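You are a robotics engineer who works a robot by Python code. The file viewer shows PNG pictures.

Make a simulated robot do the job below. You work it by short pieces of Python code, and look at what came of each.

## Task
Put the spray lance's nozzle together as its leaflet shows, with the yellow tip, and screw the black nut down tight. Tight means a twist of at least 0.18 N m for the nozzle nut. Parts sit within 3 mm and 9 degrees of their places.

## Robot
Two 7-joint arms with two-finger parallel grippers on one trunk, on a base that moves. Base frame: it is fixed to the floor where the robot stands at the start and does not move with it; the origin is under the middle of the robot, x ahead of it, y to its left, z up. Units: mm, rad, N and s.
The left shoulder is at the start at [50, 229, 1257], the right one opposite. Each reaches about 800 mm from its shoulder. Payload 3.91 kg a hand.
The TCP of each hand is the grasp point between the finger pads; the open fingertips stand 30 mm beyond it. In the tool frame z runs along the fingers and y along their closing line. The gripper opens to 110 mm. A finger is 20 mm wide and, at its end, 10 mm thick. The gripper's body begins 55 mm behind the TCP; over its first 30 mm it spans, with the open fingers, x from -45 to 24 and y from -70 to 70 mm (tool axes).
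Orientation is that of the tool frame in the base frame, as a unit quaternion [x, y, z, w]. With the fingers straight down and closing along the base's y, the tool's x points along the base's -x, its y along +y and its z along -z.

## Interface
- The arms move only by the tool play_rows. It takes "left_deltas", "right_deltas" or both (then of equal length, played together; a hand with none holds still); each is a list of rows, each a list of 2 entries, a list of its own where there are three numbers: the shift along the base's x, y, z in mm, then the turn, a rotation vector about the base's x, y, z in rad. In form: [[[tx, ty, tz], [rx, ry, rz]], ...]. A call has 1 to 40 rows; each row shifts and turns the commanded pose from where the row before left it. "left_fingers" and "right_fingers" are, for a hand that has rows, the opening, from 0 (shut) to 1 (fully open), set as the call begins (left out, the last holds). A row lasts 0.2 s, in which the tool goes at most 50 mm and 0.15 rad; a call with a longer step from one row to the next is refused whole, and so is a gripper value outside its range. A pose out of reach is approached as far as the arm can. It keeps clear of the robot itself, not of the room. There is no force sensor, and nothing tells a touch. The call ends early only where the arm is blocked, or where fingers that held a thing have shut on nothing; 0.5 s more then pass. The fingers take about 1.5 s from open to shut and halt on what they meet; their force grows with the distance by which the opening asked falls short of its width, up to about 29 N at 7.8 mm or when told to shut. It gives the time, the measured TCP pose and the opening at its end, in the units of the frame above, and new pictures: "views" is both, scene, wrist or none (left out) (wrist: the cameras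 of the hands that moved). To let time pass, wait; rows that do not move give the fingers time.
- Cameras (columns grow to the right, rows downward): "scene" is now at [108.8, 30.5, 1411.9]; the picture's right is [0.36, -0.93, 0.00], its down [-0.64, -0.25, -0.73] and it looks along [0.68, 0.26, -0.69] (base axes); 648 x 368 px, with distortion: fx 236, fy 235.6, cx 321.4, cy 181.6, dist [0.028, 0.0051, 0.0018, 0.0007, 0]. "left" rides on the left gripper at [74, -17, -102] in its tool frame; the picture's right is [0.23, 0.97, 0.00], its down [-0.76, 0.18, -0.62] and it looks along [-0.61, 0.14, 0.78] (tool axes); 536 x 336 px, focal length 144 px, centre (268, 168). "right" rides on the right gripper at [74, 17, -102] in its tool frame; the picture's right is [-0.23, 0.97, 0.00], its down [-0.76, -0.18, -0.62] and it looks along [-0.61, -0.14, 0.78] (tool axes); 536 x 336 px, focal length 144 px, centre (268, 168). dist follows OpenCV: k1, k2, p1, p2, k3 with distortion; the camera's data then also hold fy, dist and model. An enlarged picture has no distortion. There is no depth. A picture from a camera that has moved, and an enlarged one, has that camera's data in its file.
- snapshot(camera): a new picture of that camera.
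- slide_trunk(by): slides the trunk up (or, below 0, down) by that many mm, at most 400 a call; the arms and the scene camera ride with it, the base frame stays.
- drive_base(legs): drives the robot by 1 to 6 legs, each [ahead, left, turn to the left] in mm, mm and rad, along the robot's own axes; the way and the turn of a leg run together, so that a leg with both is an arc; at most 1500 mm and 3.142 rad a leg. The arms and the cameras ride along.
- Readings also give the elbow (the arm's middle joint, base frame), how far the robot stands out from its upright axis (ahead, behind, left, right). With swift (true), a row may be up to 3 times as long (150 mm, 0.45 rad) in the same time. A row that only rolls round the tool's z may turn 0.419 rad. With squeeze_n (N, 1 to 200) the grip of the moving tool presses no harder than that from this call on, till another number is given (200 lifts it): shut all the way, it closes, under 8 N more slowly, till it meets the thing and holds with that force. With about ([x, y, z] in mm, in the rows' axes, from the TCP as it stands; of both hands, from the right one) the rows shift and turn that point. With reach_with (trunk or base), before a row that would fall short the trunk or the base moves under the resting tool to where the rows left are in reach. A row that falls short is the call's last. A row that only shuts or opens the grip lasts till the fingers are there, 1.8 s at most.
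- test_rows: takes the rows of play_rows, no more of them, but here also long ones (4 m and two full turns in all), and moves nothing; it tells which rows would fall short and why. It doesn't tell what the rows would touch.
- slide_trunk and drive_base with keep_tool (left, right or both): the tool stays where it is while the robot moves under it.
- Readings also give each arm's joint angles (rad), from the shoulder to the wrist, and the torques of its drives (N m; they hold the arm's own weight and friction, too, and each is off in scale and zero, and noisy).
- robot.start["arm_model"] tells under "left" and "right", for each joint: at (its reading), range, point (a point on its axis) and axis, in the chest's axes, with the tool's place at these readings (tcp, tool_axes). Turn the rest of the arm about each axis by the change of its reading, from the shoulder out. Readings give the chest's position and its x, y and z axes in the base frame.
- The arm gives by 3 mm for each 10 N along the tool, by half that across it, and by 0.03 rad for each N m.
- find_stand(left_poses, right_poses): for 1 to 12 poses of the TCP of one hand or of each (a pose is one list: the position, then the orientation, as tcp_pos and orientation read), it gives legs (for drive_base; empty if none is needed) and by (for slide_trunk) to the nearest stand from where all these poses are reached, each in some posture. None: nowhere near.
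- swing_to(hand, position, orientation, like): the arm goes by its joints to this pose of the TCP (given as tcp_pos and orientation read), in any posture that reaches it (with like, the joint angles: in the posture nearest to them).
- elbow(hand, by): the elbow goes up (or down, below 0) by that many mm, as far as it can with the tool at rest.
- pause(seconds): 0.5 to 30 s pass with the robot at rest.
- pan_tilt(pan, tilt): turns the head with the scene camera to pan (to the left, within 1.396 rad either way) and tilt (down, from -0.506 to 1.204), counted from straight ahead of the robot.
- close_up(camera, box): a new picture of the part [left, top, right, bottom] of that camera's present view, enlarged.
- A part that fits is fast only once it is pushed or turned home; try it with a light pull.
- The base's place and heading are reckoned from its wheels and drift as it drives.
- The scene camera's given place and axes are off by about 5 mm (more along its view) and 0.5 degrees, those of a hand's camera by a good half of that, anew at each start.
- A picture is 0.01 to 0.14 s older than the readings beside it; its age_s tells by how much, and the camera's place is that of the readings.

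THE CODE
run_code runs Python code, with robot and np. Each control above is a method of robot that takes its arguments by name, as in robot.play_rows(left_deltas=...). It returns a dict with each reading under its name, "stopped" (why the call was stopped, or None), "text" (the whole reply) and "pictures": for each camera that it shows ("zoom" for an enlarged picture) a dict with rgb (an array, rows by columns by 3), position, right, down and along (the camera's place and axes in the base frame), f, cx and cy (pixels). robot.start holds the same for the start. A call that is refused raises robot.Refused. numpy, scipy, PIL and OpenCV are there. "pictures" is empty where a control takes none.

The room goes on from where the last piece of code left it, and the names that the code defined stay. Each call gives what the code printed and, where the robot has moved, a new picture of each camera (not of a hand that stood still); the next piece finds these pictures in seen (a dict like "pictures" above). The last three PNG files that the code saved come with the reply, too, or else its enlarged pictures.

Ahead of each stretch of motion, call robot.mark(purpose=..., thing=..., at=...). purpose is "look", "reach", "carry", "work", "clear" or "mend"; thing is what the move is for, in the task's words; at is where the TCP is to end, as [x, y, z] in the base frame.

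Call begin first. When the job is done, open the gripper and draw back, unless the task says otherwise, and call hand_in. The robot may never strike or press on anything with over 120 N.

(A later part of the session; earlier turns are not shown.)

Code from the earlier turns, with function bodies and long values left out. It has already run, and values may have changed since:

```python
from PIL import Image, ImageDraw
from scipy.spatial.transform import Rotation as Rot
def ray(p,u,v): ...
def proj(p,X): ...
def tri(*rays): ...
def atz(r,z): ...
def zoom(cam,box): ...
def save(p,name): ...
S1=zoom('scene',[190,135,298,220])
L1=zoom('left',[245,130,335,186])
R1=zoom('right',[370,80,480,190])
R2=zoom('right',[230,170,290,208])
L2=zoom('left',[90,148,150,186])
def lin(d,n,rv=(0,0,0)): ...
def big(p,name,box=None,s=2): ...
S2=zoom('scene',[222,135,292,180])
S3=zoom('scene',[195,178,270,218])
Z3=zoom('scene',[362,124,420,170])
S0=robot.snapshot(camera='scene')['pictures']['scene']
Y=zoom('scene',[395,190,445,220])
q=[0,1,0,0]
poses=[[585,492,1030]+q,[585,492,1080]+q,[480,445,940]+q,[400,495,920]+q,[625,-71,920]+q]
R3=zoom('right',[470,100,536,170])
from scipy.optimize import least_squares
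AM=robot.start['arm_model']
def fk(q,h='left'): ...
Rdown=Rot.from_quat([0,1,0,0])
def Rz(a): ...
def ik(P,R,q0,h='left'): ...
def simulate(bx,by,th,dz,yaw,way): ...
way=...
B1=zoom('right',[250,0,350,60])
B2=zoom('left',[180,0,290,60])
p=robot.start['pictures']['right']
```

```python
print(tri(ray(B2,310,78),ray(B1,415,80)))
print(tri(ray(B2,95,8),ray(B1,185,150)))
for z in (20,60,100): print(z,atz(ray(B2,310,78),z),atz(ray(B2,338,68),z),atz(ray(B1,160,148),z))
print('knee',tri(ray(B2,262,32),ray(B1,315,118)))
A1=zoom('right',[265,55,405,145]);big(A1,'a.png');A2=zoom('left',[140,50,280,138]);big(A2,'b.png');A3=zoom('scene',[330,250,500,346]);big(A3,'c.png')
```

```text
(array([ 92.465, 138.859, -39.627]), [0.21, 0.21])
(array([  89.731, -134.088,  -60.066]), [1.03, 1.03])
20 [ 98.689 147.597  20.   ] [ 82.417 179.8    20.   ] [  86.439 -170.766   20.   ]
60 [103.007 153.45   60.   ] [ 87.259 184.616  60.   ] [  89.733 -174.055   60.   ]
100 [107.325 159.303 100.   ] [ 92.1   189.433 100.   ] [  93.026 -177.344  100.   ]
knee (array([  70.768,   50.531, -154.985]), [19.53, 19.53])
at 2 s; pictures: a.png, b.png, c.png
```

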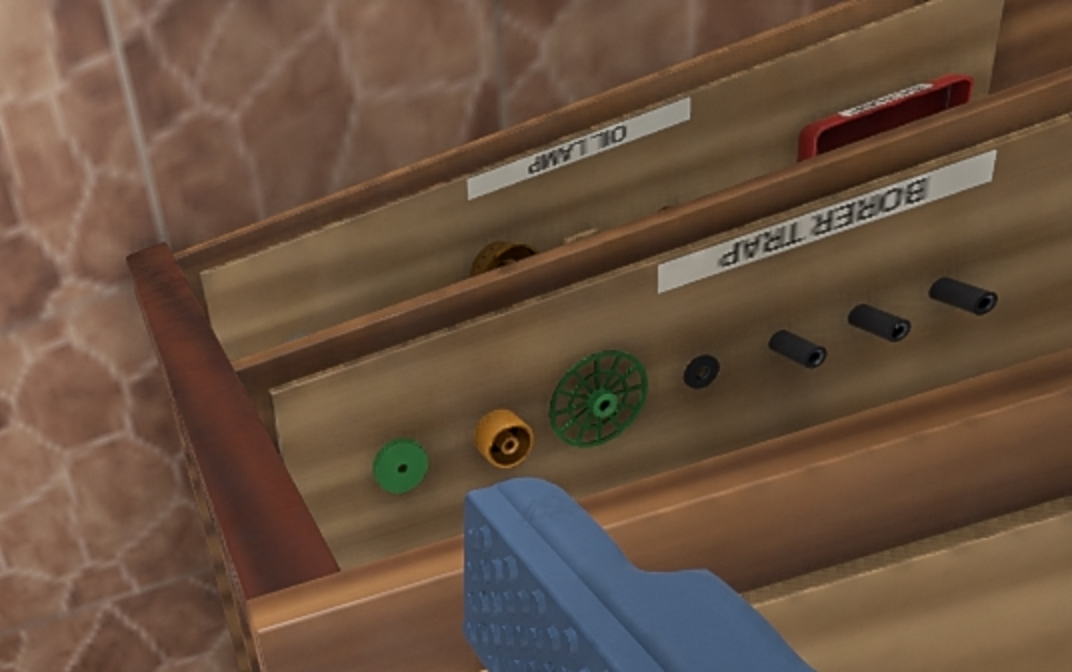

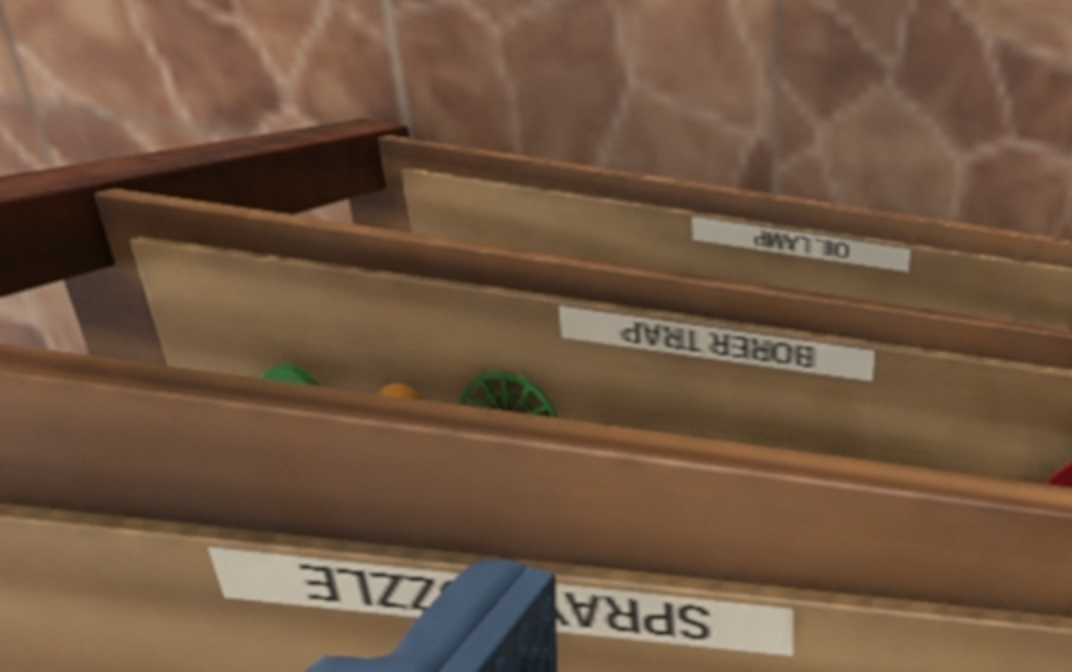

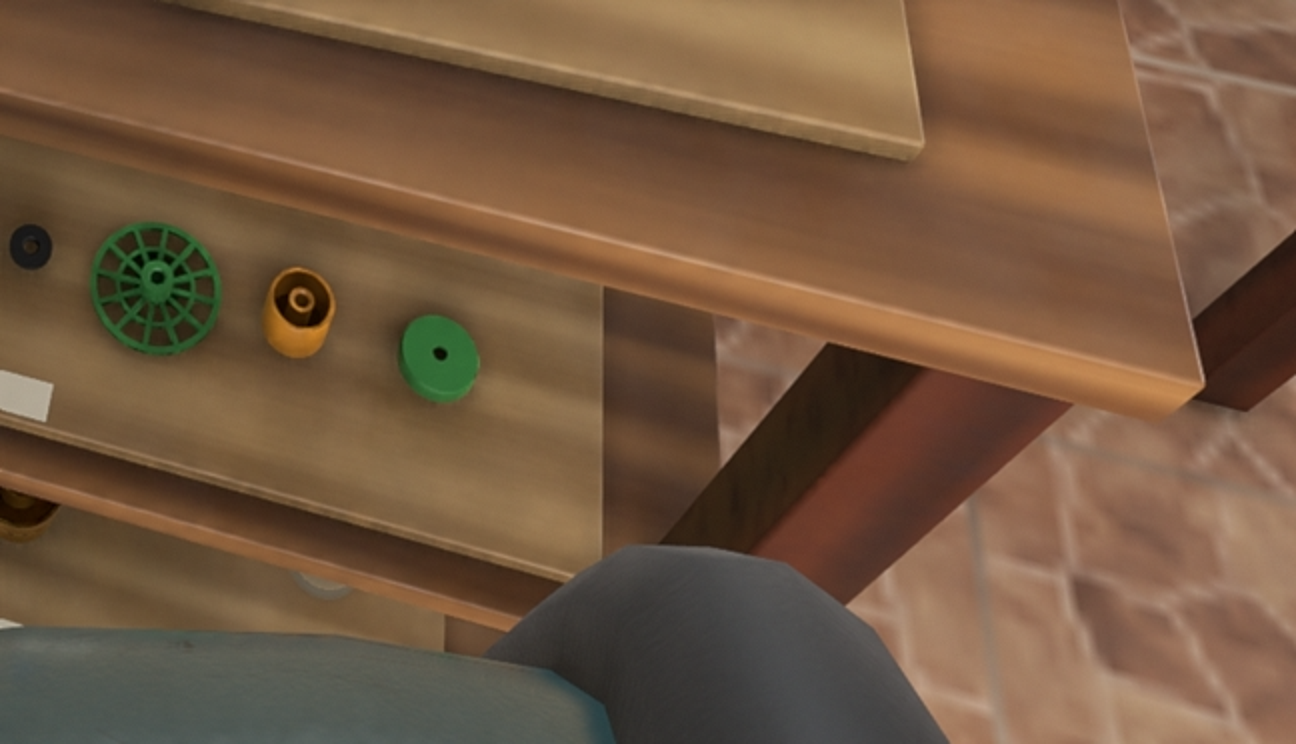

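```python
def ik_el(P,R,q0,ez,h='left'):
    lo,hi=np.array(AM[h]['range']).T
    def f(q):
        p,Rm,pts=fk(q,h);return np.r_[(p-P),200*Rot.from_matrix(Rm@R.T).as_rotvec(),0.05*(pts[3][2]-ez),0.05*(q-q0)]
    s=least_squares(f,np.clip(q0,lo+.07,hi-.07),bounds=(lo+.06,hi-.06));return s.x,np.linalg.norm(s.fun[:6])
C=np.array([140,0,1256.4]);Rw=(Rz(0.7)*Rdown).as_matrix()
q=np.array([1.0,1.0,-1.0,2.0,1.3,-1.7,0.])
for nm,W in [('pre',[480,445,1030])]+way:
    q,e=ik_el(np.array(W)-C,Rw,q,-70);print(nm,q.round(2),round(e,2),(fk(q)[2][3]+C).round())
    if nm=='pre': qpre=q.copy()
q0=np.array(AM['left']['at'])
for s in np.linspace(0,1,7):
    p,Rm,pts=fk(q0+(qpre-q0)*s);print((p+C).round(),Rm[:,2].round(2),(pts[3]+C).round())
```

```text
pre [ 2.42  1.65 -2.51  2.    1.48 -1.52  1.08] 0.24 [ 195.  539. 1237.]
filter [-0.19  1.35 -0.05  1.93  1.28 -1.42  1.06] 0.0 [ 197.  532. 1186.]
noz [ 0.97  1.14 -0.86  1.24  1.3  -1.63  0.7 ] 0.0 [ 314.  505. 1186.]
nozup [ 0.98  1.11 -0.65  1.26  1.2  -1.84  0.69] 0.0 [ 323.  501. 1186.]
via [ 1.09  1.06 -1.14  2.12  1.38 -1.7   1.7 ] 0.0 [ 343.  490. 1186.]
tip [ 1.35 -0.08 -1.76  1.04  1.47 -1.31  1.85] 0.0 [ 490.  186. 1186.]
via [ 1.09  1.06 -1.14  2.12  1.38 -1.7   1.7 ] 0.0 [ 343.  490. 1186.]
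noz [ 0.96  1.14 -0.78  1.26  1.27 -1.7   0.7 ] 0.0 [ 316.  504. 1186.]
nut [ 2.14  1.96 -2.42  1.99  1.24 -1.37  0.85] 0.0 [ 108.  520. 1186.]
noz [ 0.97  1.14 -0.78  1.26  1.27 -1.7   0.7 ] 0.0 [ 316.  504. 1186.]
[ 446.  347. 1160.] [ 0. -0. -1.] [ 199.  517. 1371.]
[ 442.  393. 1147.] [ 0.04 -0.02 -1.  ] [ 164.  525. 1346.]
[ 440.  421. 1124.] [ 0.06 -0.06 -1.  ] [ 146.  531. 1312.]
[ 444.  433. 1094.] [ 0.06 -0.09 -0.99] [ 144.  535. 1278.]
[ 454.  436. 1066.] [ 0.04 -0.11 -0.99] [ 156.  538. 1252.]
[ 467.  436. 1044.] [ 0.02 -0.08 -1.  ] [ 175.  539. 1238.]
[ 480.  445. 1030.] [ 0. -0. -1.] [ 195.  539. 1237.]
at 2 s; pictures: none, as the robot has not moved
```

```python
robot.mark(purpose="reach",thing="strainer",at=[436,346,1160])
r=robot.drive_base(legs=[[130,0,0]])
print(r['text']);last=r
```

```text
time: 7.8
left_tcp_pos: [420.2, 347.3, 1160.1]
left_orientation: [0.001, 1.0, -0.001, 0.0]
left_gripper_width: 110.3
left_joint angles: [0.098, 1.941, 0.079, 2.262, 1.969, -1.471, 0.668]
left_joint torques: [6.52, 9.02, 4.7, -2.05, -0.01, -0.04, 0.03]
left_elbow: [172.6, 517.7, 1373.2]
right_tcp_pos: [377.5, -291.9, 1180.2]
right_orientation: [0.001, 1.0, 0.0, 0.0]
right_gripper_width: 110.0
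right_joint angles: [1.663, 1.419, -1.154, 2.429, -1.164, 1.883, -2.063]
right_joint torques: [5.31, -0.11, 4.71, -2.08, 0.1, -0.03, -0.03]
right_elbow: [226.4, -529.2, 1270.1]
trunk travel left (down, up): [-477.0, 26.0]
robot x, y, heading: [116.5, 2.1, -0.003]
stands out: [353.0, 295.0, 590.0, 596.0]
chest position: [114.3, 1.1, 1256.4]
chest axes: [[1.0, -0.0026, 0.0], [0.0026, 1.0, 0.0], [0.0, 0.0, 1.0]]
head pan, tilt: [0.367, 0.756]
stopped in leg 1: the robot was blocked (the scanner: something stands in the base's way); the commanded pose is now the measured one
at 8 s; pictures: scene, right, left
```

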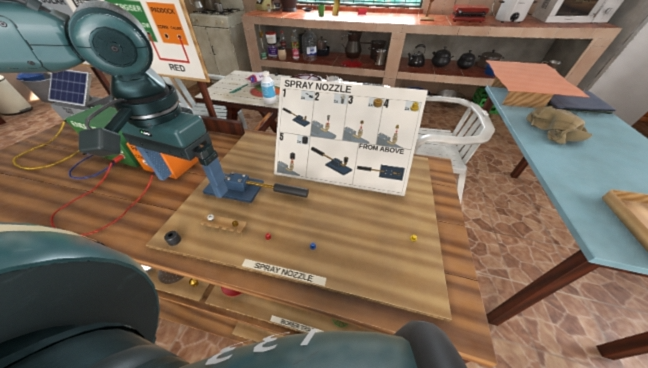

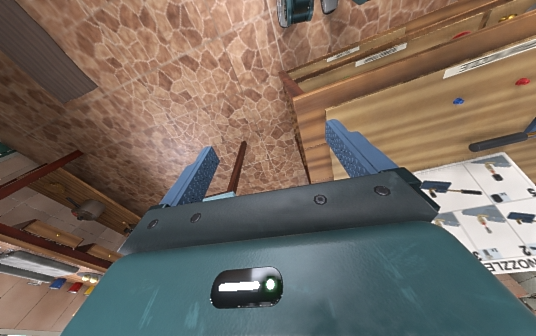

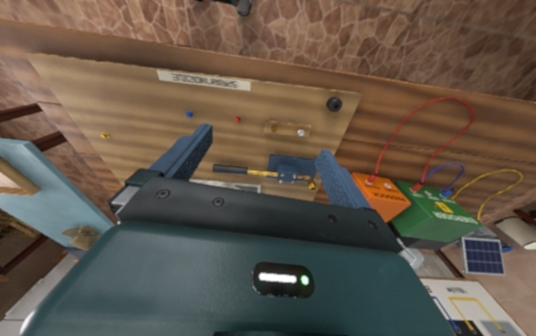

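```python
def projd(p,X):
    d=np.array(X,float)-p['position'];z=d@p['along'];x=(d@p['right'])/z;y=(d@p['down'])/z
    if 'dist' in p:
        k1,k2,p1,p2,k3=p['dist'];r2=x*x+y*y;s=1+k1*r2+k2*r2*r2
        x,y=x*s+2*p1*x*y+p2*(r2+2*x*x),y*s+p1*(r2+2*y*y)+2*p2*x*y
    return np.array([p['cx']+p['f']*x,p['cy']+p.get('fy',p['f'])*y])
def look(cam,X,mag=6):
    p=robot.snapshot(camera=cam)['pictures'][cam]
    H,W=p['rgb'].shape[:2];u,v=projd(p,X);w=W/mag/2;h=H/mag/2
    z=zoom(cam,[max(0,u-w),max(0,v-h),min(W,u+w),min(H,v+h)]);z['cam']=cam
    z['tcp']=np.array(last['left_tcp_pos']);z['quat']=np.array(last['left_orientation']);return z
def mosaic(ps,name,cols=2,s=1):
    ims=[Image.fromarray(np.array(p['rgb']).astype('uint8')) if isinstance(p,dict) else p for p in ps]
    w=max(i.width for i in ims);h=max(i.height for i in ims);rows=(len(ims)+cols-1)//cols
    M=Image.new('RGB',(w*cols,h*rows))
    for k,i in enumerate(ims): M.paste(i,((k%cols)*w,(k//cols)*h))
    if s!=1: M=M.resize((int(M.width*s),int(M.height*s)),Image.BICUBIC)
    M.save(name)
G=dict(fil=[486,450,913],core=[495,380,908],nut=[404,500,912],noz=[614,523,968],tip=[625,-71,893])
LA={k:look('left',X,10) for k,X in G.items()}
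SA={k:look('scene',X,12) for k,X in G.items()}
mosaic(list(LA.values()),'a.png');mosaic(list(SA.values()),'b.png')
```

```text
at 8 s; pictures: a.png, b.png
```

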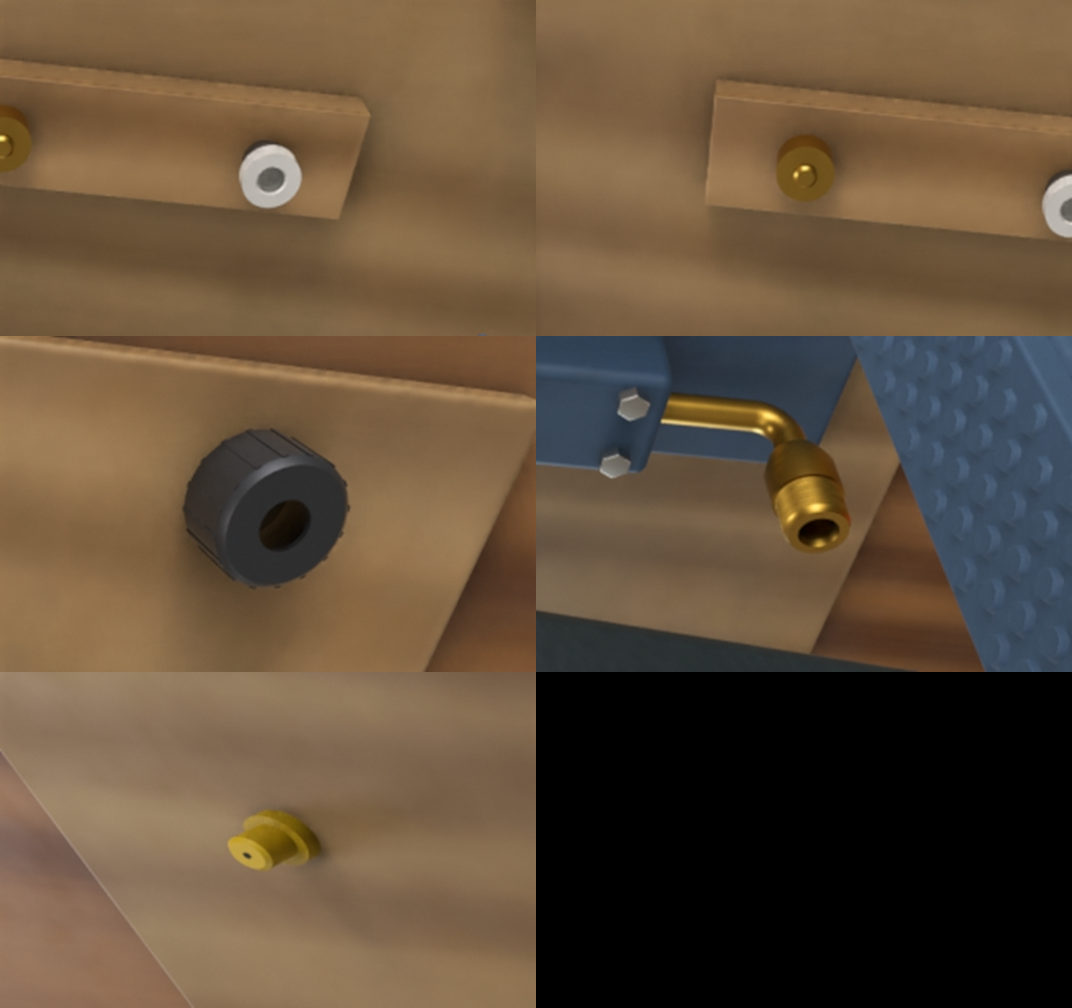

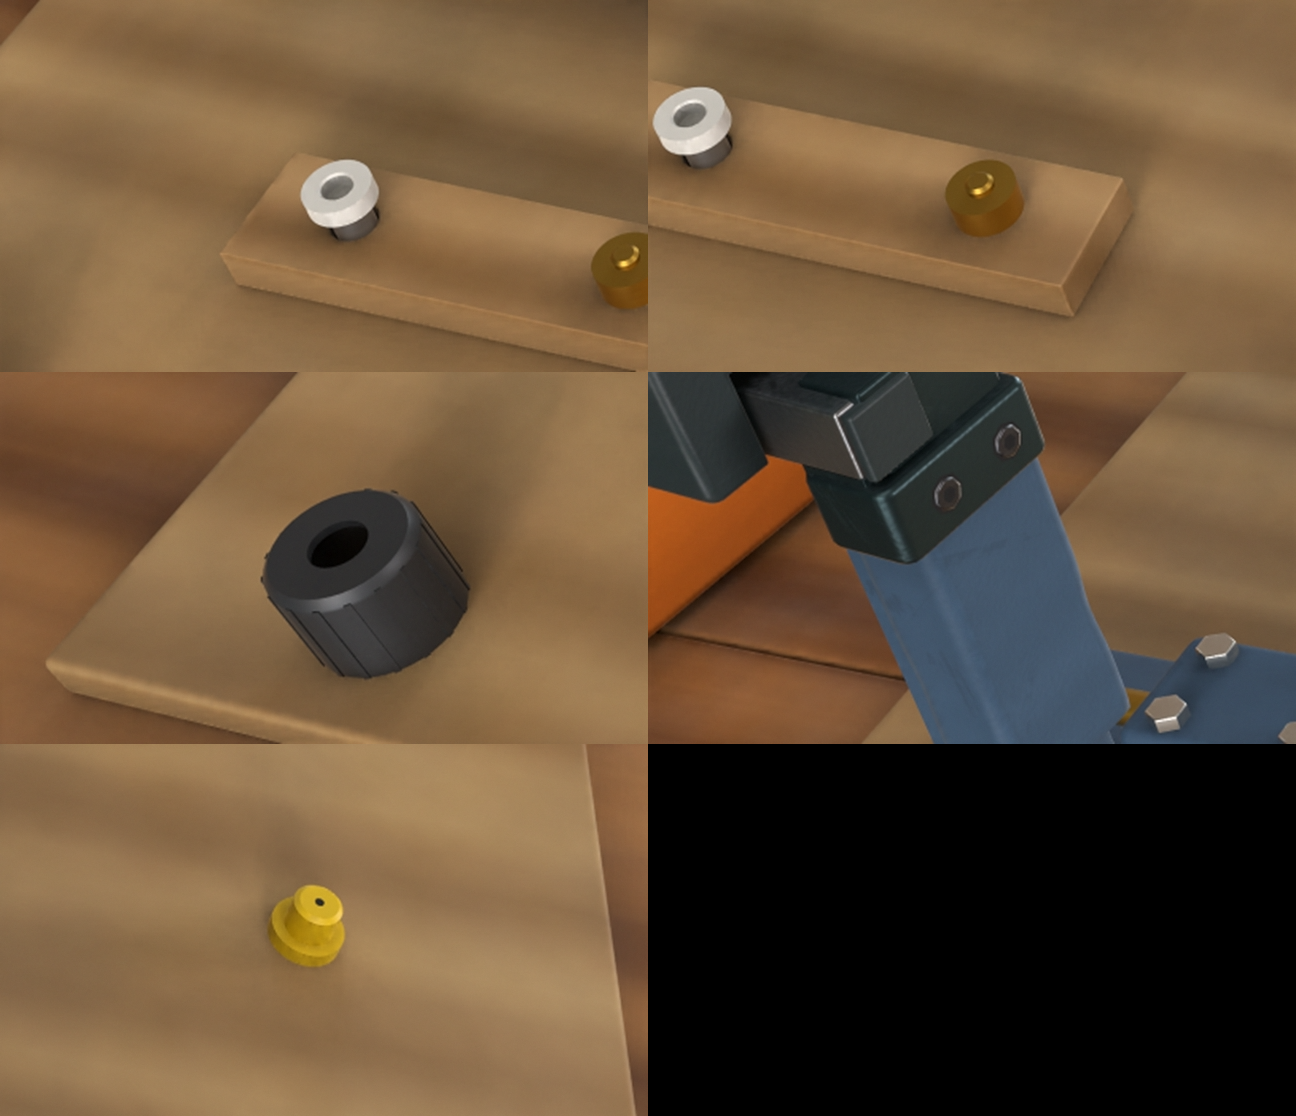

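```python
for h in ('left','right'):
    p=robot.snapshot(camera=h)['pictures'][h];print(h,p['position']-np.array(last[h+'_tcp_pos']),p['right'].round(4).tolist(),p['along'].round(4).tolist(),last[h+'_orientation'])
for p in (S1,S2,S3,Y): p['cam']='scene';p['stand']=0
for p in (L1,L2): p['cam']='left';p['stand']=0
for p in (R1,R2): p['cam']='right';p['stand']=0
OBS=[]
def ob(p,n,u,v,s=1.0): OBS.append((p,n,u,v,s))
ob(S1,'nut',150,291);ob(L1,'nut',410,116);ob(R1,'nut',378,57)
ob(S1,'fil',292.5,232);ob(L1,'fil',249,225);ob(R1,'fil',259,162)
ob(S1,'core',387.5,251);ob(L1,'core',113,208);ob(R1,'core',170,183)
ob(S2,'noz',151.5,67.5);ob(R1,'noz',346,293);ob(R2,'tip',250,189);ob(L2,'tip',260,180);ob(Y,'tip',306,176.5)
ob(S2,'b1',275,171.5);ob(S2,'b2',302,135.5)
ob(LA['fil'],'fil',271,179.5);ob(LA['core'],'core',805-536,176);ob(LA['nut'],'nut',284.5,525.5-336);ob(LA['noz'],'noz',818-536,532-336,2);ob(LA['tip'],'tip',247,855.5-672)
ob(LA['noz'],'b1',634-536,407-336);ob(LA['noz'],'b2',615-536,466-336)
ob(SA['fil'],'fil',337,187);ob(SA['core'],'core',979-648,181);ob(SA['nut'],'nut',337.5,544-372);ob(SA['tip'],'tip',319.5,902-744)
ob(SA['noz'],'b1',1166-648,708-372);ob(SA['noz'],'b2',1216-648,646-372)
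G.update(b1=[605,470,945],b2=[632,473,945])
CAL={c:np.zeros(6) for c in ('scene','left','right')}
def corr(p,cal=None,extra=None,drift=None):
    c=(CAL if cal is None else cal)[p['cam']]
    A=np.array([p['right'],p['down'],p['along']]).T
    U,_,Vt=np.linalg.svd(A);A=U@Vt
    pos=p['position']+A@c[:3];A=A@Rot.from_rotvec(c[3:]).as_matrix()
    if extra is not None: pos=pos+extra[:3];A=Rot.from_rotvec(extra[3:]).as_matrix()@A
    if drift is not None and p.get('stand',1)==0:
        Rm=Rz(drift[2]).as_matrix();pos=Rm@pos+[drift[0],drift[1],0];A=Rm@A
    q=dict(p);q.update(position=pos,right=A[:,0],down=A[:,1],along=A[:,2]);return q
EXTRA=[]
def bundle(verbose=True):
    global CAL,STOP
    names=sorted({o[1] for o in OBS});cams=list(CAL)
    key=lambda p:(p['cam'],)+tuple(p['position']);stops=sorted({key(o[0]) for o in OBS})
    def unpack(x):
        cal={c:x[6*i:6*i+6]*[1,1,1,.001,.001,.001] for i,c in enumerate(cams)};dr=x[18:21]*[1,1,.001]
        pts={n:x[21+3*i:24+3*i] for i,n in enumerate(names)};k=21+3*len(names)
        ex={s:x[k+6*i:k+6*i+6]*[1,1,1,.001,.001,.001] for i,s in enumerate(stops)};return cal,dr,pts,ex
    def f(x):
        cal,dr,pts,ex=unpack(x);res=[];cache={}
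        for p,n,u,v,s in OBS:
            if id(p) not in cache: cache[id(p)]=corr(p,cal,ex[key(p)],dr)
            res+=list((proj(cache[id(p)],pts[n])-[u,v])/s)
        res+=list(cal['scene']/[4,4,7,.007,.007,.007])
        for c in ('left','right'): res+=list(cal[c]/[2,2,4,.004,.004,.004])
        res+=list(dr/[3,2,.004])
        for e in ex.values(): res+=list(e/[.15,.15,.15,.0005,.0005,.0005])
        for fn in EXTRA: res+=list(fn(cal,pts))
        return np.array(res)
    x0=np.r_[np.zeros(21),np.concatenate([G[n] for n in names]),np.zeros(6*len(stops))].astype(float)
    s=least_squares(f,x0,loss='soft_l1',f_scale=2,max_nfev=25);cal,dr,pts,ex=unpack(s.x);CAL=cal;STOP=ex
    sd=np.sqrt(np.diag(np.linalg.inv(s.jac.T@s.jac)))
    for i,n in enumerate(names):
        G[n]=pts[n].copy()
        if verbose: print(n,pts[n].round(2),sd[21+3*i:24+3*i].round(2))
    if verbose:
        for i,c in enumerate(cams): print(c,(cal[c]*[1,1,1,1e3,1e3,1e3]).round(2),sd[6*i:6*i+6].round(2))
        print('drift',dr);e=s.fun[:2*len(OBS)].reshape(-1,2);print('rms',np.sqrt((e**2).mean()),[(o[0]['cam'],o[1],x.round(1)) for o,x in zip(OBS,e) if np.abs(x).max()>1.8])
bundle()
```

```text
left [-71.6 -17.  104. ] [-0.2255, 0.9742, -0.0008] [0.6068, 0.1398, -0.7825] [0.001, 1.0, -0.001, 0.0]
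right [-73.9  17.8 101.5] [0.2287, 0.9735, 0.0001] [0.6068, -0.1425, -0.782] [0.001, 1.0, 0.0, 0.0]
b1 [603.92 469.6  949.24] [4.53 3.77 5.27]
b2 [627.66 471.95 949.73] [4.81 3.85 5.32]
core [493.31 379.03 915.43] [3.38 2.73 5.31]
fil [484.52 448.65 918.74] [3.36 3.4  5.34]
noz [609.73 522.33 982.39] [5.   4.74 5.35]
nut [403.92 500.34 920.67] [2.9  3.89 5.32]
tip [624.12 -68.88 903.88] [5.09 3.91 6.16]
scene [ -2.13  -2.53 -10.22   0.3    2.6    3.89] [2.93 2.39 3.71 3.03 3.71 3.08]
left [-0.04 -3.05 -1.37 -6.65 -0.14 -3.93] [1.91 2.12 3.15 3.42 3.4  3.08]
right [ 0.63  2.26  5.51 -4.11  1.06  4.58] [1.87 2.02 3.1  3.71 3.42 3.18]
drift [-0.924  1.442 -0.001]
rms 0.5184856866937603 []
at 8 s; pictures: none, as the robot has not moved
```

```python
P=np.array(last['left_tcp_pos'])
seq=[([484,449,1000],.9),([484,449,942],0),([484,449,1060],0),([610,522,1060],0),([610,522,1012],0),([610,522,1050],0),([493,379,1000],0),([493,379,935],0),([493,379,1050],0),([610,522,1060],0),([540,250,1030],0),([624,-69,980],-.9),([624,-69,922],0)]
rows=[]
for W,a in seq:
    rows.append([list(map(float,np.array(W)-P)),[0,0,a]]);P=np.array(W)
print(robot.test_rows(left_deltas=rows)['text'])
C=np.array(last['chest position']);Rw=(Rz(0.9)*Rdown).as_matrix()
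for ez in (-60,-100,-130):
    qpre,e=ik_el(np.array([484,449,1000])-C,Rw,np.array([.5,1.1,-.4,2.0,1.2,-1.7,1.2]),ez);print(qpre.round(2),e,(fk(qpre)[2][3]+C).round())
qpre,e=ik_el(np.array([484,449,1000])-C,Rw,np.array([.5,1.1,-.4,2.0,1.2,-1.7,1.2]),-90)
for s in np.linspace(0,1,7):
    p,Rm,pts=fk(q0+(qpre-q0)*s);print((p+C).round(),Rm[:,2].round(2),(pts[3]+C).round())
```

```text
left hand would fall short: row 12, 13 (row 12: joint 1, 2 at its end (1 is at the shoulder); short by 245.0 mm and 0.663 rad; another posture of the arm reaches the last pose; with reach_with the robot looks for a place from which the rows are in reach)
[ 0.19  1.38 -0.26  1.88  1.37 -1.56  1.25] 2.6213616048688158e-05 [ 195.  533. 1196.]
[ 0.1   1.24 -0.07  1.88  1.26 -1.7   1.21] 2.3672584016539583e-05 [ 194.  523. 1156.]
[ 0.09  1.13  0.02  1.88  1.18 -1.81  1.17] 1.8852486508624563e-05 [ 197.  510. 1126.]
[ 420.  348. 1160.] [ 0. -0. -1.] [ 173.  518. 1371.]
[ 439.  370. 1145.] [ 0.04 -0.01 -1.  ] [ 176.  529. 1338.]
[ 455.  392. 1125.] [ 0.06 -0.02 -1.  ] [ 180.  537. 1304.]
[ 468.  411. 1100.] [ 0.06 -0.02 -1.  ] [ 183.  540. 1269.]
[ 477.  428. 1070.] [ 0.06 -0.01 -1.  ] [ 187.  539. 1235.]
[ 482.  441. 1037.] [ 0.03 -0.01 -1.  ] [ 190.  534. 1200.]
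[ 484.  449. 1000.] [ 0. -0. -1.] [ 194.  526. 1166.]
at 8 s; pictures: scene
```

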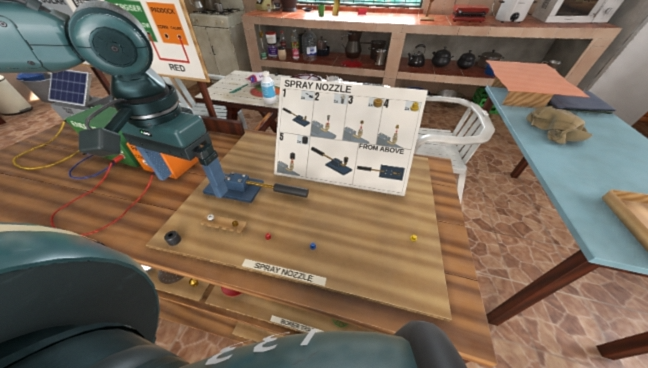

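```python
def toolR(): return Rot.from_quat(last['left_orientation'])
def T2W(x): return np.array(last['left_tcp_pos'])+toolR().apply(x)
FA=look('left',T2W([0,-55,15]),6);FB=look('left',T2W([0,55,15]),6)
mosaic([FA,FB],'a.png',cols=1,s=2)
FSA=look('scene',T2W([0,-55,15]),6);FSB=look('scene',T2W([0,55,15]),6)
mosaic([FSA,FSB],'b.png',cols=1,s=1.5)
```

```text
at 8 s; pictures: a.png, b.png
```

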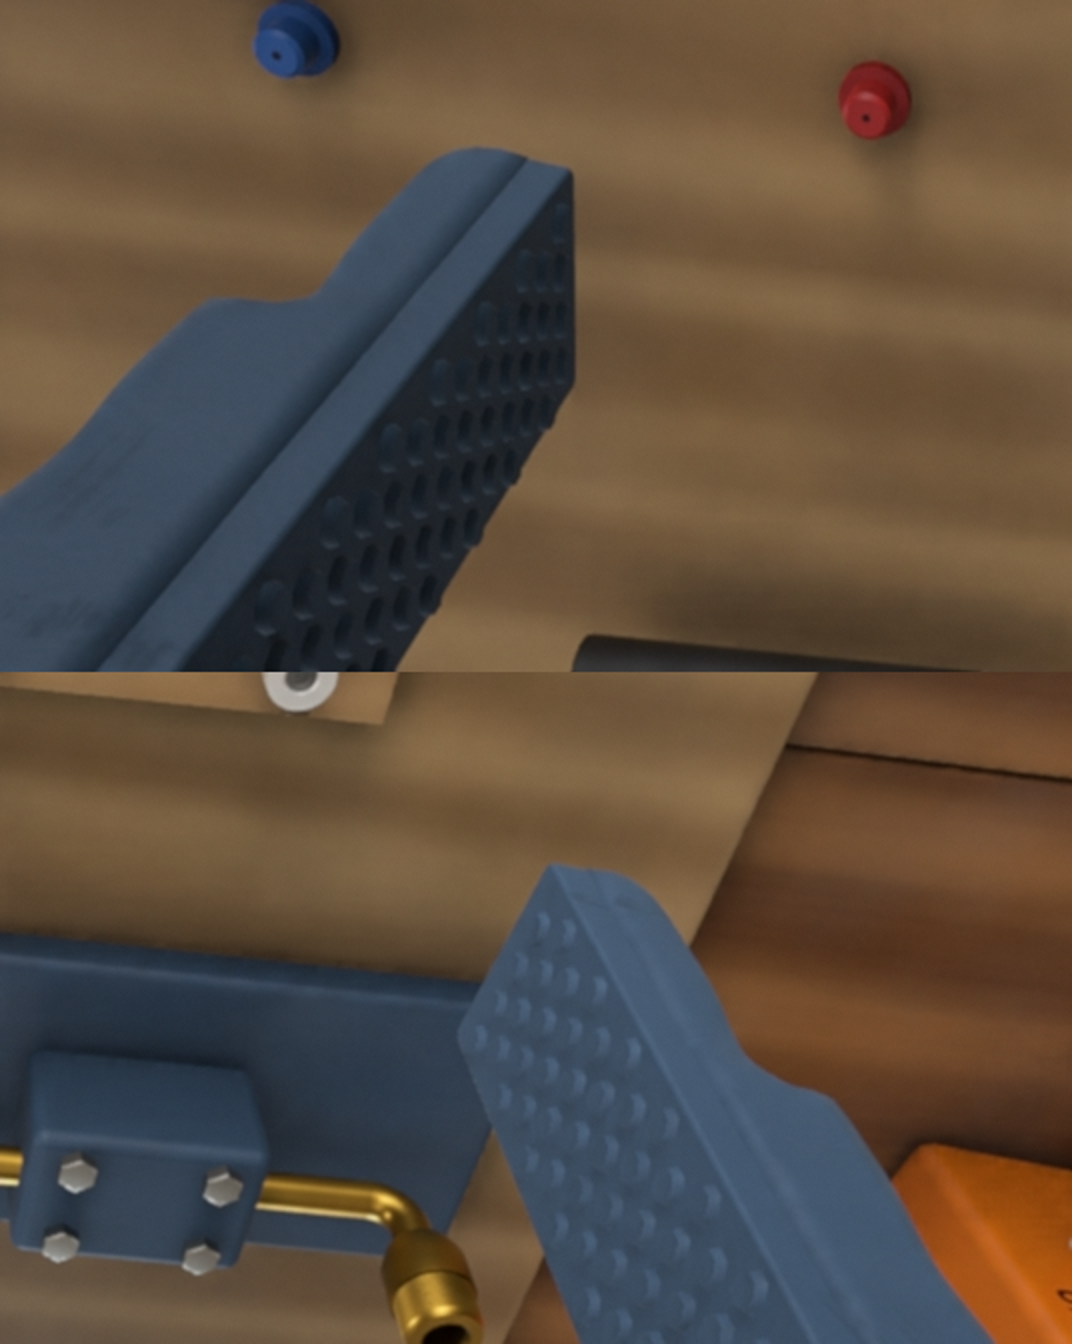

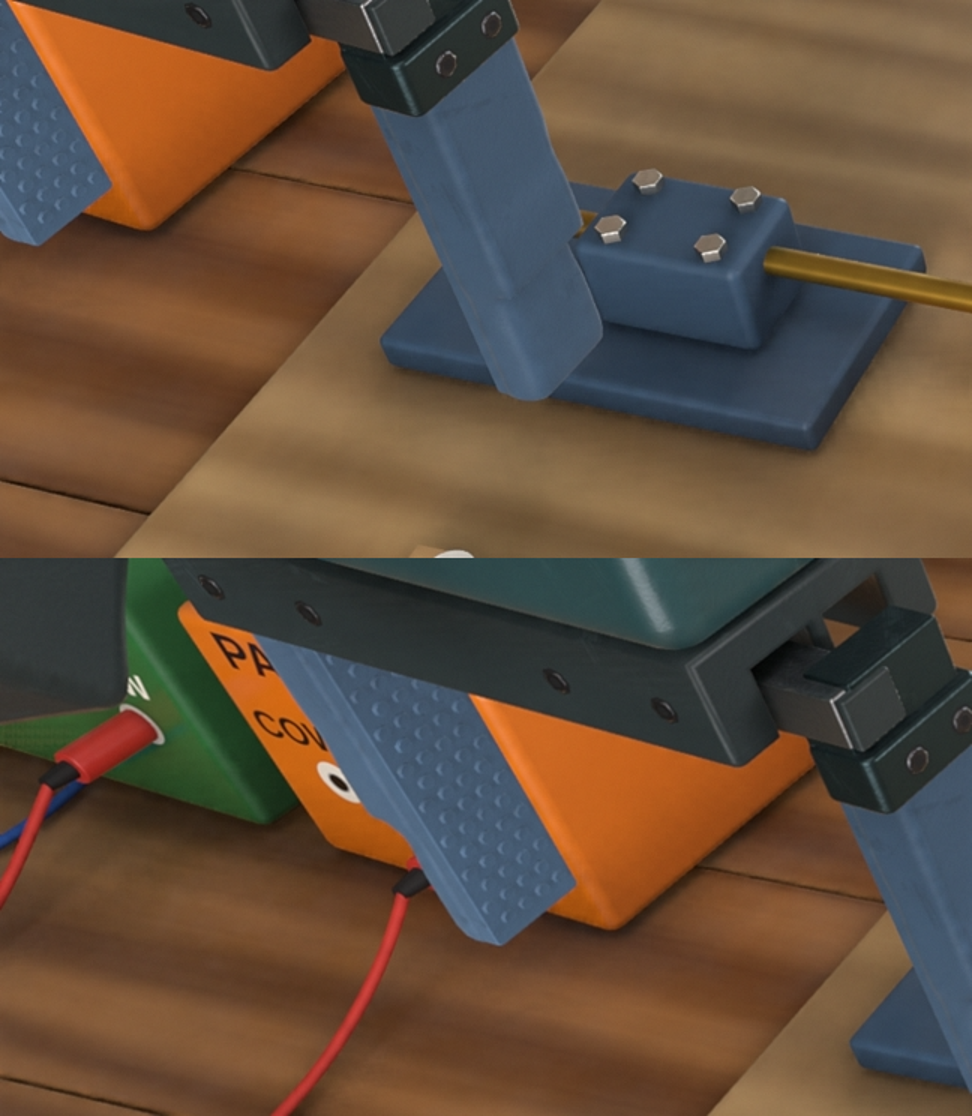

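```python
QW=(Rz(0.9)*Rdown)
STOPS=[]
def newstop(r):
    global last
    last=r;p=robot.snapshot(camera='left')['pictures']['left']
    STOPS.append(dict(tcp=np.array(r['left_tcp_pos']),quat=np.array(r['left_orientation']),w=r['left_gripper_width'],A=np.array([p['right'],p['down'],p['along']]).T,cpos=p['position'].copy(),q=np.array(r['left_joint angles']),chest=np.array(r['chest position']),cax=np.array(r['chest axes'])))
newstop(last)
for p in list(LA.values())+list(SA.values())+[FA,FB,FSA,FSB]: p['stop']=0
_look=look
def look(cam,X,mag=6):
    z=_look(cam,X,mag);z['stop']=len(STOPS)-1;return z
robot.mark(purpose="reach",thing="strainer",at=[484,449,995])
r=robot.swing_to(hand='left',position=[484,449,995],orientation=QW.as_quat().tolist(),like=qpre.tolist())
print(r['text']);newstop(r)
LB={k:look('left',G[k],7) for k in ('fil','core','nut','noz','b1')}
LB['tip']=look('left',G['b1'],4)
SB={k:look('scene',G[k],10) for k in ('fil','core','nut')}
SB['fa']=look('scene',T2W([0,-55,20]),10);SB['fb']=look('scene',T2W([0,55,20]),10)
mosaic(list(LB.values()),'a.png');mosaic(list(SB.values()),'b.png')
```

```text
time: 9.8
left_tcp_pos: [483.9, 448.6, 995.0]
left_orientation: [-0.436, 0.9, 0.002, -0.001]
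left_gripper_width: 110.3
left_joint angles: [0.094, 1.272, -0.105, 1.871, 1.285, -1.656, 1.225]
left_joint torques: [7.5, 11.55, 5.82, 1.87, -0.05, 0.06, -0.02]
left_elbow: [194.2, 523.6, 1166.5]
right_tcp_pos: [377.4, -291.9, 1180.2]
right_orientation: [0.0, 1.0, 0.0, 0.0]
right_gripper_width: 110.0
right_joint angles: [1.66, 1.419, -1.155, 2.431, -1.166, 1.88, -2.063]
right_joint torques: [5.02, -0.02, 4.97, -1.94, 0.05, -0.05, -0.05]
right_elbow: [226.4, -529.2, 1270.1]
trunk travel left (down, up): [-477.0, 26.0]
robot x, y, heading: [116.5, 2.1, -0.003]
stands out: [430.0, 295.0, 590.0, 596.0]
chest position: [115.3, 0.3, 1258.3]
chest axes: [[1.0, -0.0026, 0.0001], [0.0026, 1.0, 0.0001], [-0.0001, -0.0001, 1.0]]
head pan, tilt: [0.367, 0.756]
at 10 s; pictures: scene, left, a.png, b.png
```

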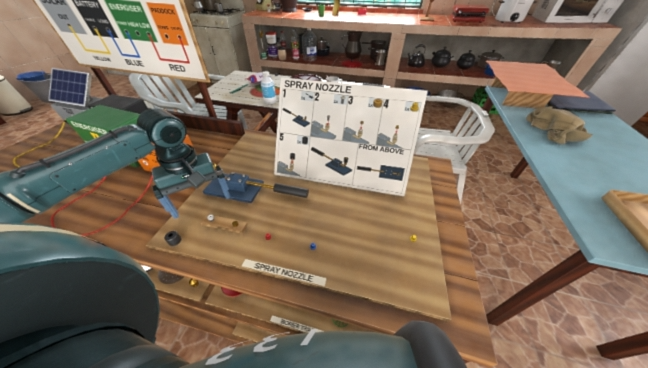

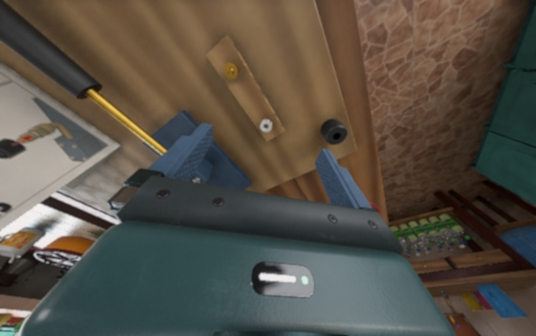

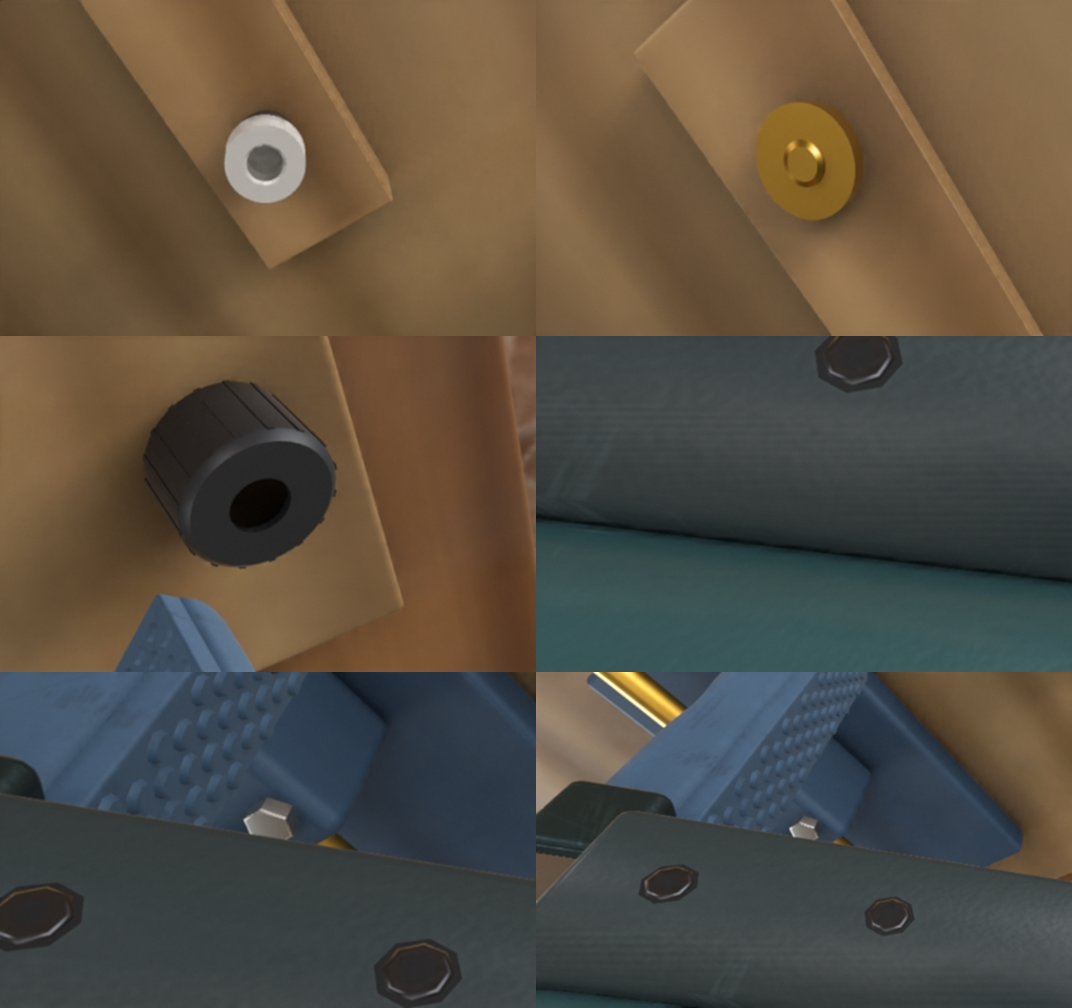

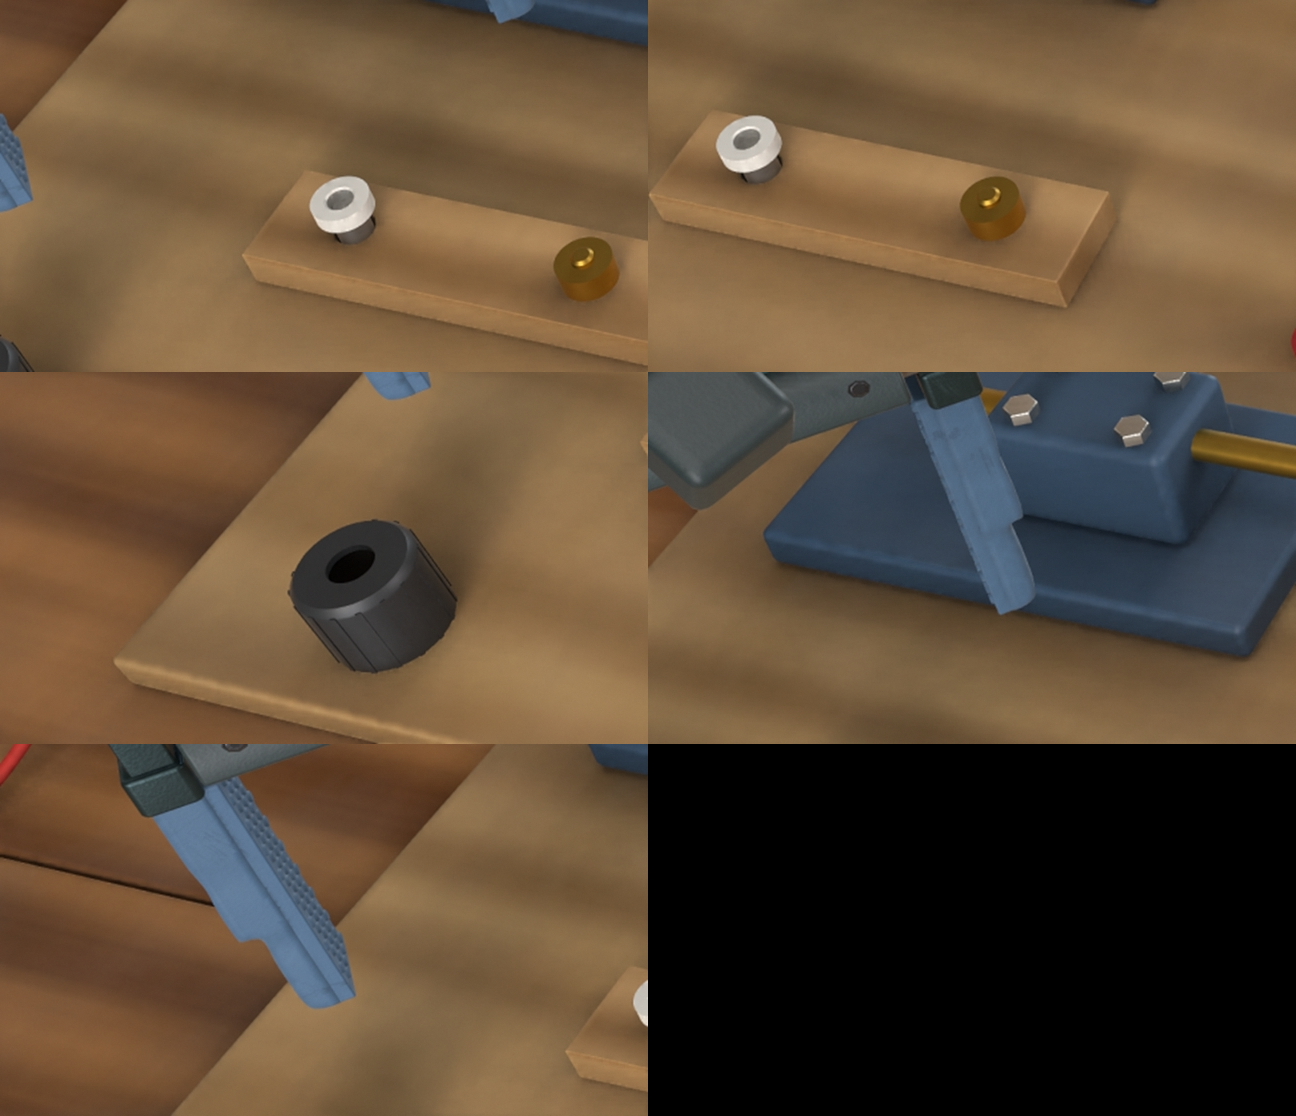

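```python
def orth(A):
    U,_,Vt=np.linalg.svd(A);return U@Vt
AM0=orth(np.array([[0.2275,0.9738,0],[-0.7615,0.178,-0.6232],[-0.607,0.1418,0.782]]).T);PM0=np.array([74,-17,-102.])
SC0=(SA['fil']['position'].copy(),orth(np.array([SA['fil'][k] for k in ('right','down','along')]).T))
OLD=OBS;OBS=[o for o in OLD if 'stop' in o[0]]
ob(FA,'F+-',286,84.5,1.5);ob(FA,'F--',287.5,191.5,2.5);ob(FB,'F++',276.5,96,1.5);ob(FB,'F-+',229,182.5,2)
ob(FSB,'F++',499/1.5,388/1.5,1.5);ob(FSB,'F-+',577/1.5,329/1.5,1.5)
ob(LB['fil'],'fil',266,163);ob(LB['core'],'core',803-536,163);ob(LB['nut'],'nut',260.5,505-336);ob(LB['b1'],'b1',268,827-672,2)
ob(SB['fil'],'fil',340,200);ob(SB['core'],'core',989-648,194);ob(SB['nut'],'nut',351,564-372)
ob(SB['fa'],'F+-',1002-648,614-372,1.5);ob(SB['fb'],'F++',355,996-744,1.5);ob(SB['fa'],'b1',1020-648,406-372)
rv=lambda v:Rot.from_rotvec(np.array(v)*1e-3).as_matrix()
class Model:
    def __init__(s,x,names):
        s.x=x;s.sc=(SC0[0]+x[0:3],rv(x[3:6])@SC0[1]);s.pm=PM0+x[6:9];s.am=rv(x[9:12])@AM0;s.fw,s.fi,s.fz=x[12:15]
        s.pts={n:x[15+3*i:18+3*i] for i,n in enumerate(names)};s.k=15+3*len(names);s.c={}
    def tool(s,i):
        if i not in s.c:
            st=STOPS[i];e=s.x[s.k+6*i:s.k+6*i+6]
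            if len(e)<6: e=np.zeros(6)
            if 'R0' not in st: st['R0']=orth(0.6*orth(st['A'])@AM0.T+0.4*Rot.from_quat(st['quat']).as_matrix())
            s.c[i]=(st['tcp']+e[:3],rv(e[3:])@st['R0'])
        return s.c[i]
    def cam(s,p):
        if p['cam']=='scene': pos,A=s.sc
        else:
            t,R=s.tool(p['stop']);pos=t+R@s.pm;A=R@s.am
        return dict(position=pos,right=A[:,0],down=A[:,1],along=A[:,2],f=p['f'],cx=p['cx'],cy=p['cy'],rgb=p['rgb'])
    def pt(s,n,i):
        if n[0]=='F':
            t,R=s.tool(i);sx=1 if n[1]=='+' else -1;sy=1 if n[2]=='+' else -1
            return t+R@np.array([sx*s.fw,sy*(STOPS[i]['w']/2+s.fi),s.fz])
        if n[0]=='T':
            t,R=s.tool(i);return t+R@s.pts[n]
        return s.pts[n]
def bundle(show=None):
    global M
    names=sorted({o[1] for o in OBS if o[1][0]!='F'})
    def f(x):
        m=Model(x,names);res=[(proj(m.cam(p),m.pt(n,p['stop']))-[u,v])/s for p,n,u,v,s in OBS]
        res+=[x[:12]/[6,6,6,8,8,8,3,3,3,5,5,5],(x[12:15]-[9.5,.4,29.8])/[1,.5,.3]]
        res+=[(m.pts[n]-G[n])/50 for n in names]
        res+=[(x[m.k:].reshape(-1,6)/[.25,.25,.25,1.2,1.2,1.2]).ravel()]
        return np.concatenate(res)
    x0=np.r_[np.zeros(12),9.5,.4,29.8,np.concatenate([G[n] for n in names]),np.zeros(6*len(STOPS))].astype(float)
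    s=least_squares(f,x0,max_nfev=12);M=Model(s.x,names);sd=np.sqrt(np.diag(np.linalg.inv(s.jac.T@s.jac)))
    for i,n in enumerate(names):
        G[n]=M.pts[n].copy()
        if show is None or n in show: print(n,G[n].round(2),sd[15+3*i:18+3*i].round(2))
    print('cal',s.x[:15].round(2));e=s.fun[:2*len(OBS)].reshape(-1,2)
    print('last stop corr',s.x[-6:].round(2),'rms',np.sqrt((e**2).mean()).round(2),[(o[0]['cam'],o[0]['stop'],o[1],x.round(1)) for o,x in zip(OBS,e) if np.abs(x).max()>1.8])
bundle()
def circ(c,r,R=np.eye(3),n=72):
    a=np.linspace(0,2*np.pi,n,endpoint=False);return np.array(c)+(R@np.array([r*np.cos(a),r*np.sin(a),0*a])).T
def overlay(p,pts,center,half=90,s=3):
    c=M.cam(p);u,v=proj(c,center);u0=int(u-half);v0=int(v-half)
    im=Image.fromarray(np.array(p['rgb']).astype('uint8')).crop((u0,v0,u0+2*half,v0+2*half)).resize((int(2*half*s),int(2*half*s)),Image.BICUBIC);d=ImageDraw.Draw(im)
    for X in pts:
        a,b=(proj(c,X)-[u0,v0]+.5)*s-.5;d.ellipse([a-.8,b-.8,a+.8,b+.8],fill=(255,0,0))
    return im
def stack(top,prof,n=36): return np.vstack([circ(np.array(top)-[0,0,dz],r,n=n) for dz,r in prof])
print('rack corner',tri(ray(M.cam(LB['fil']),392,199),ray(M.cam(SB['fil']),243,256)),tri(ray(M.cam(LB['fil']),271,268),ray(M.cam(SB['fil']),307,171)))
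print('board',tri(ray(M.cam(LB['nut']),402,605-336),ray(M.cam(SB['nut']),115,659-372)))
PF=[(0,7.5),(0,3.5),(5,7.5),(14,4.5)];PC=[(0,2.2),(2,3),(2,7.5),(11,7.5)];PN=[(0,5.5),(0,13.5),(1.5,15),(30,15)]
mosaic([overlay(D[k],stack(G[k],P_),G[k]-[0,0,6],half=h,s=210/h) for D in (LB,SA) for k,P_,h in (('fil',PF,70),('core',PC,70),('nut',PN,140))],'a.png',cols=3)
```

```text
b1 [604.69 467.51 947.3 ] [1.01 0.9  1.31]
b2 [628.68 470.03 947.62] [1.23 1.05 1.51]
core [494.57 377.73 913.91] [0.45 0.44 0.82]
fil [485.81 447.01 916.9 ] [0.43 0.5  0.93]
noz [610.05 519.72 980.93] [30.81 22.03 32.66]
nut [405.78 499.11 918.12] [0.4  0.51 0.77]
tip [622.98 -69.38 905.92] [1.73 1.64 1.87]
cal [-3.88  3.16  9.02 -4.41  2.31 -7.34  0.03  0.63  1.42  6.42 -7.56  0.65
  9.68  0.78 29.81]
last stop corr [-0.08  0.13  0.1   0.24  0.22  0.23] rms 0.72 [('scene', 1, 'fil', array([-0.5, -1.9])), ('scene', 1, 'b1', array([-0. , -2.2]))]
rack corner (array([468.602, 470.419, 901.996]), [0.01, 0.01]) (array([498.09 , 474.077, 902.002]), [0.2, 0.2])
board (array([372.698, 557.634, 891.001]), [0.14, 0.14])
at 10 s; pictures: a.png
```

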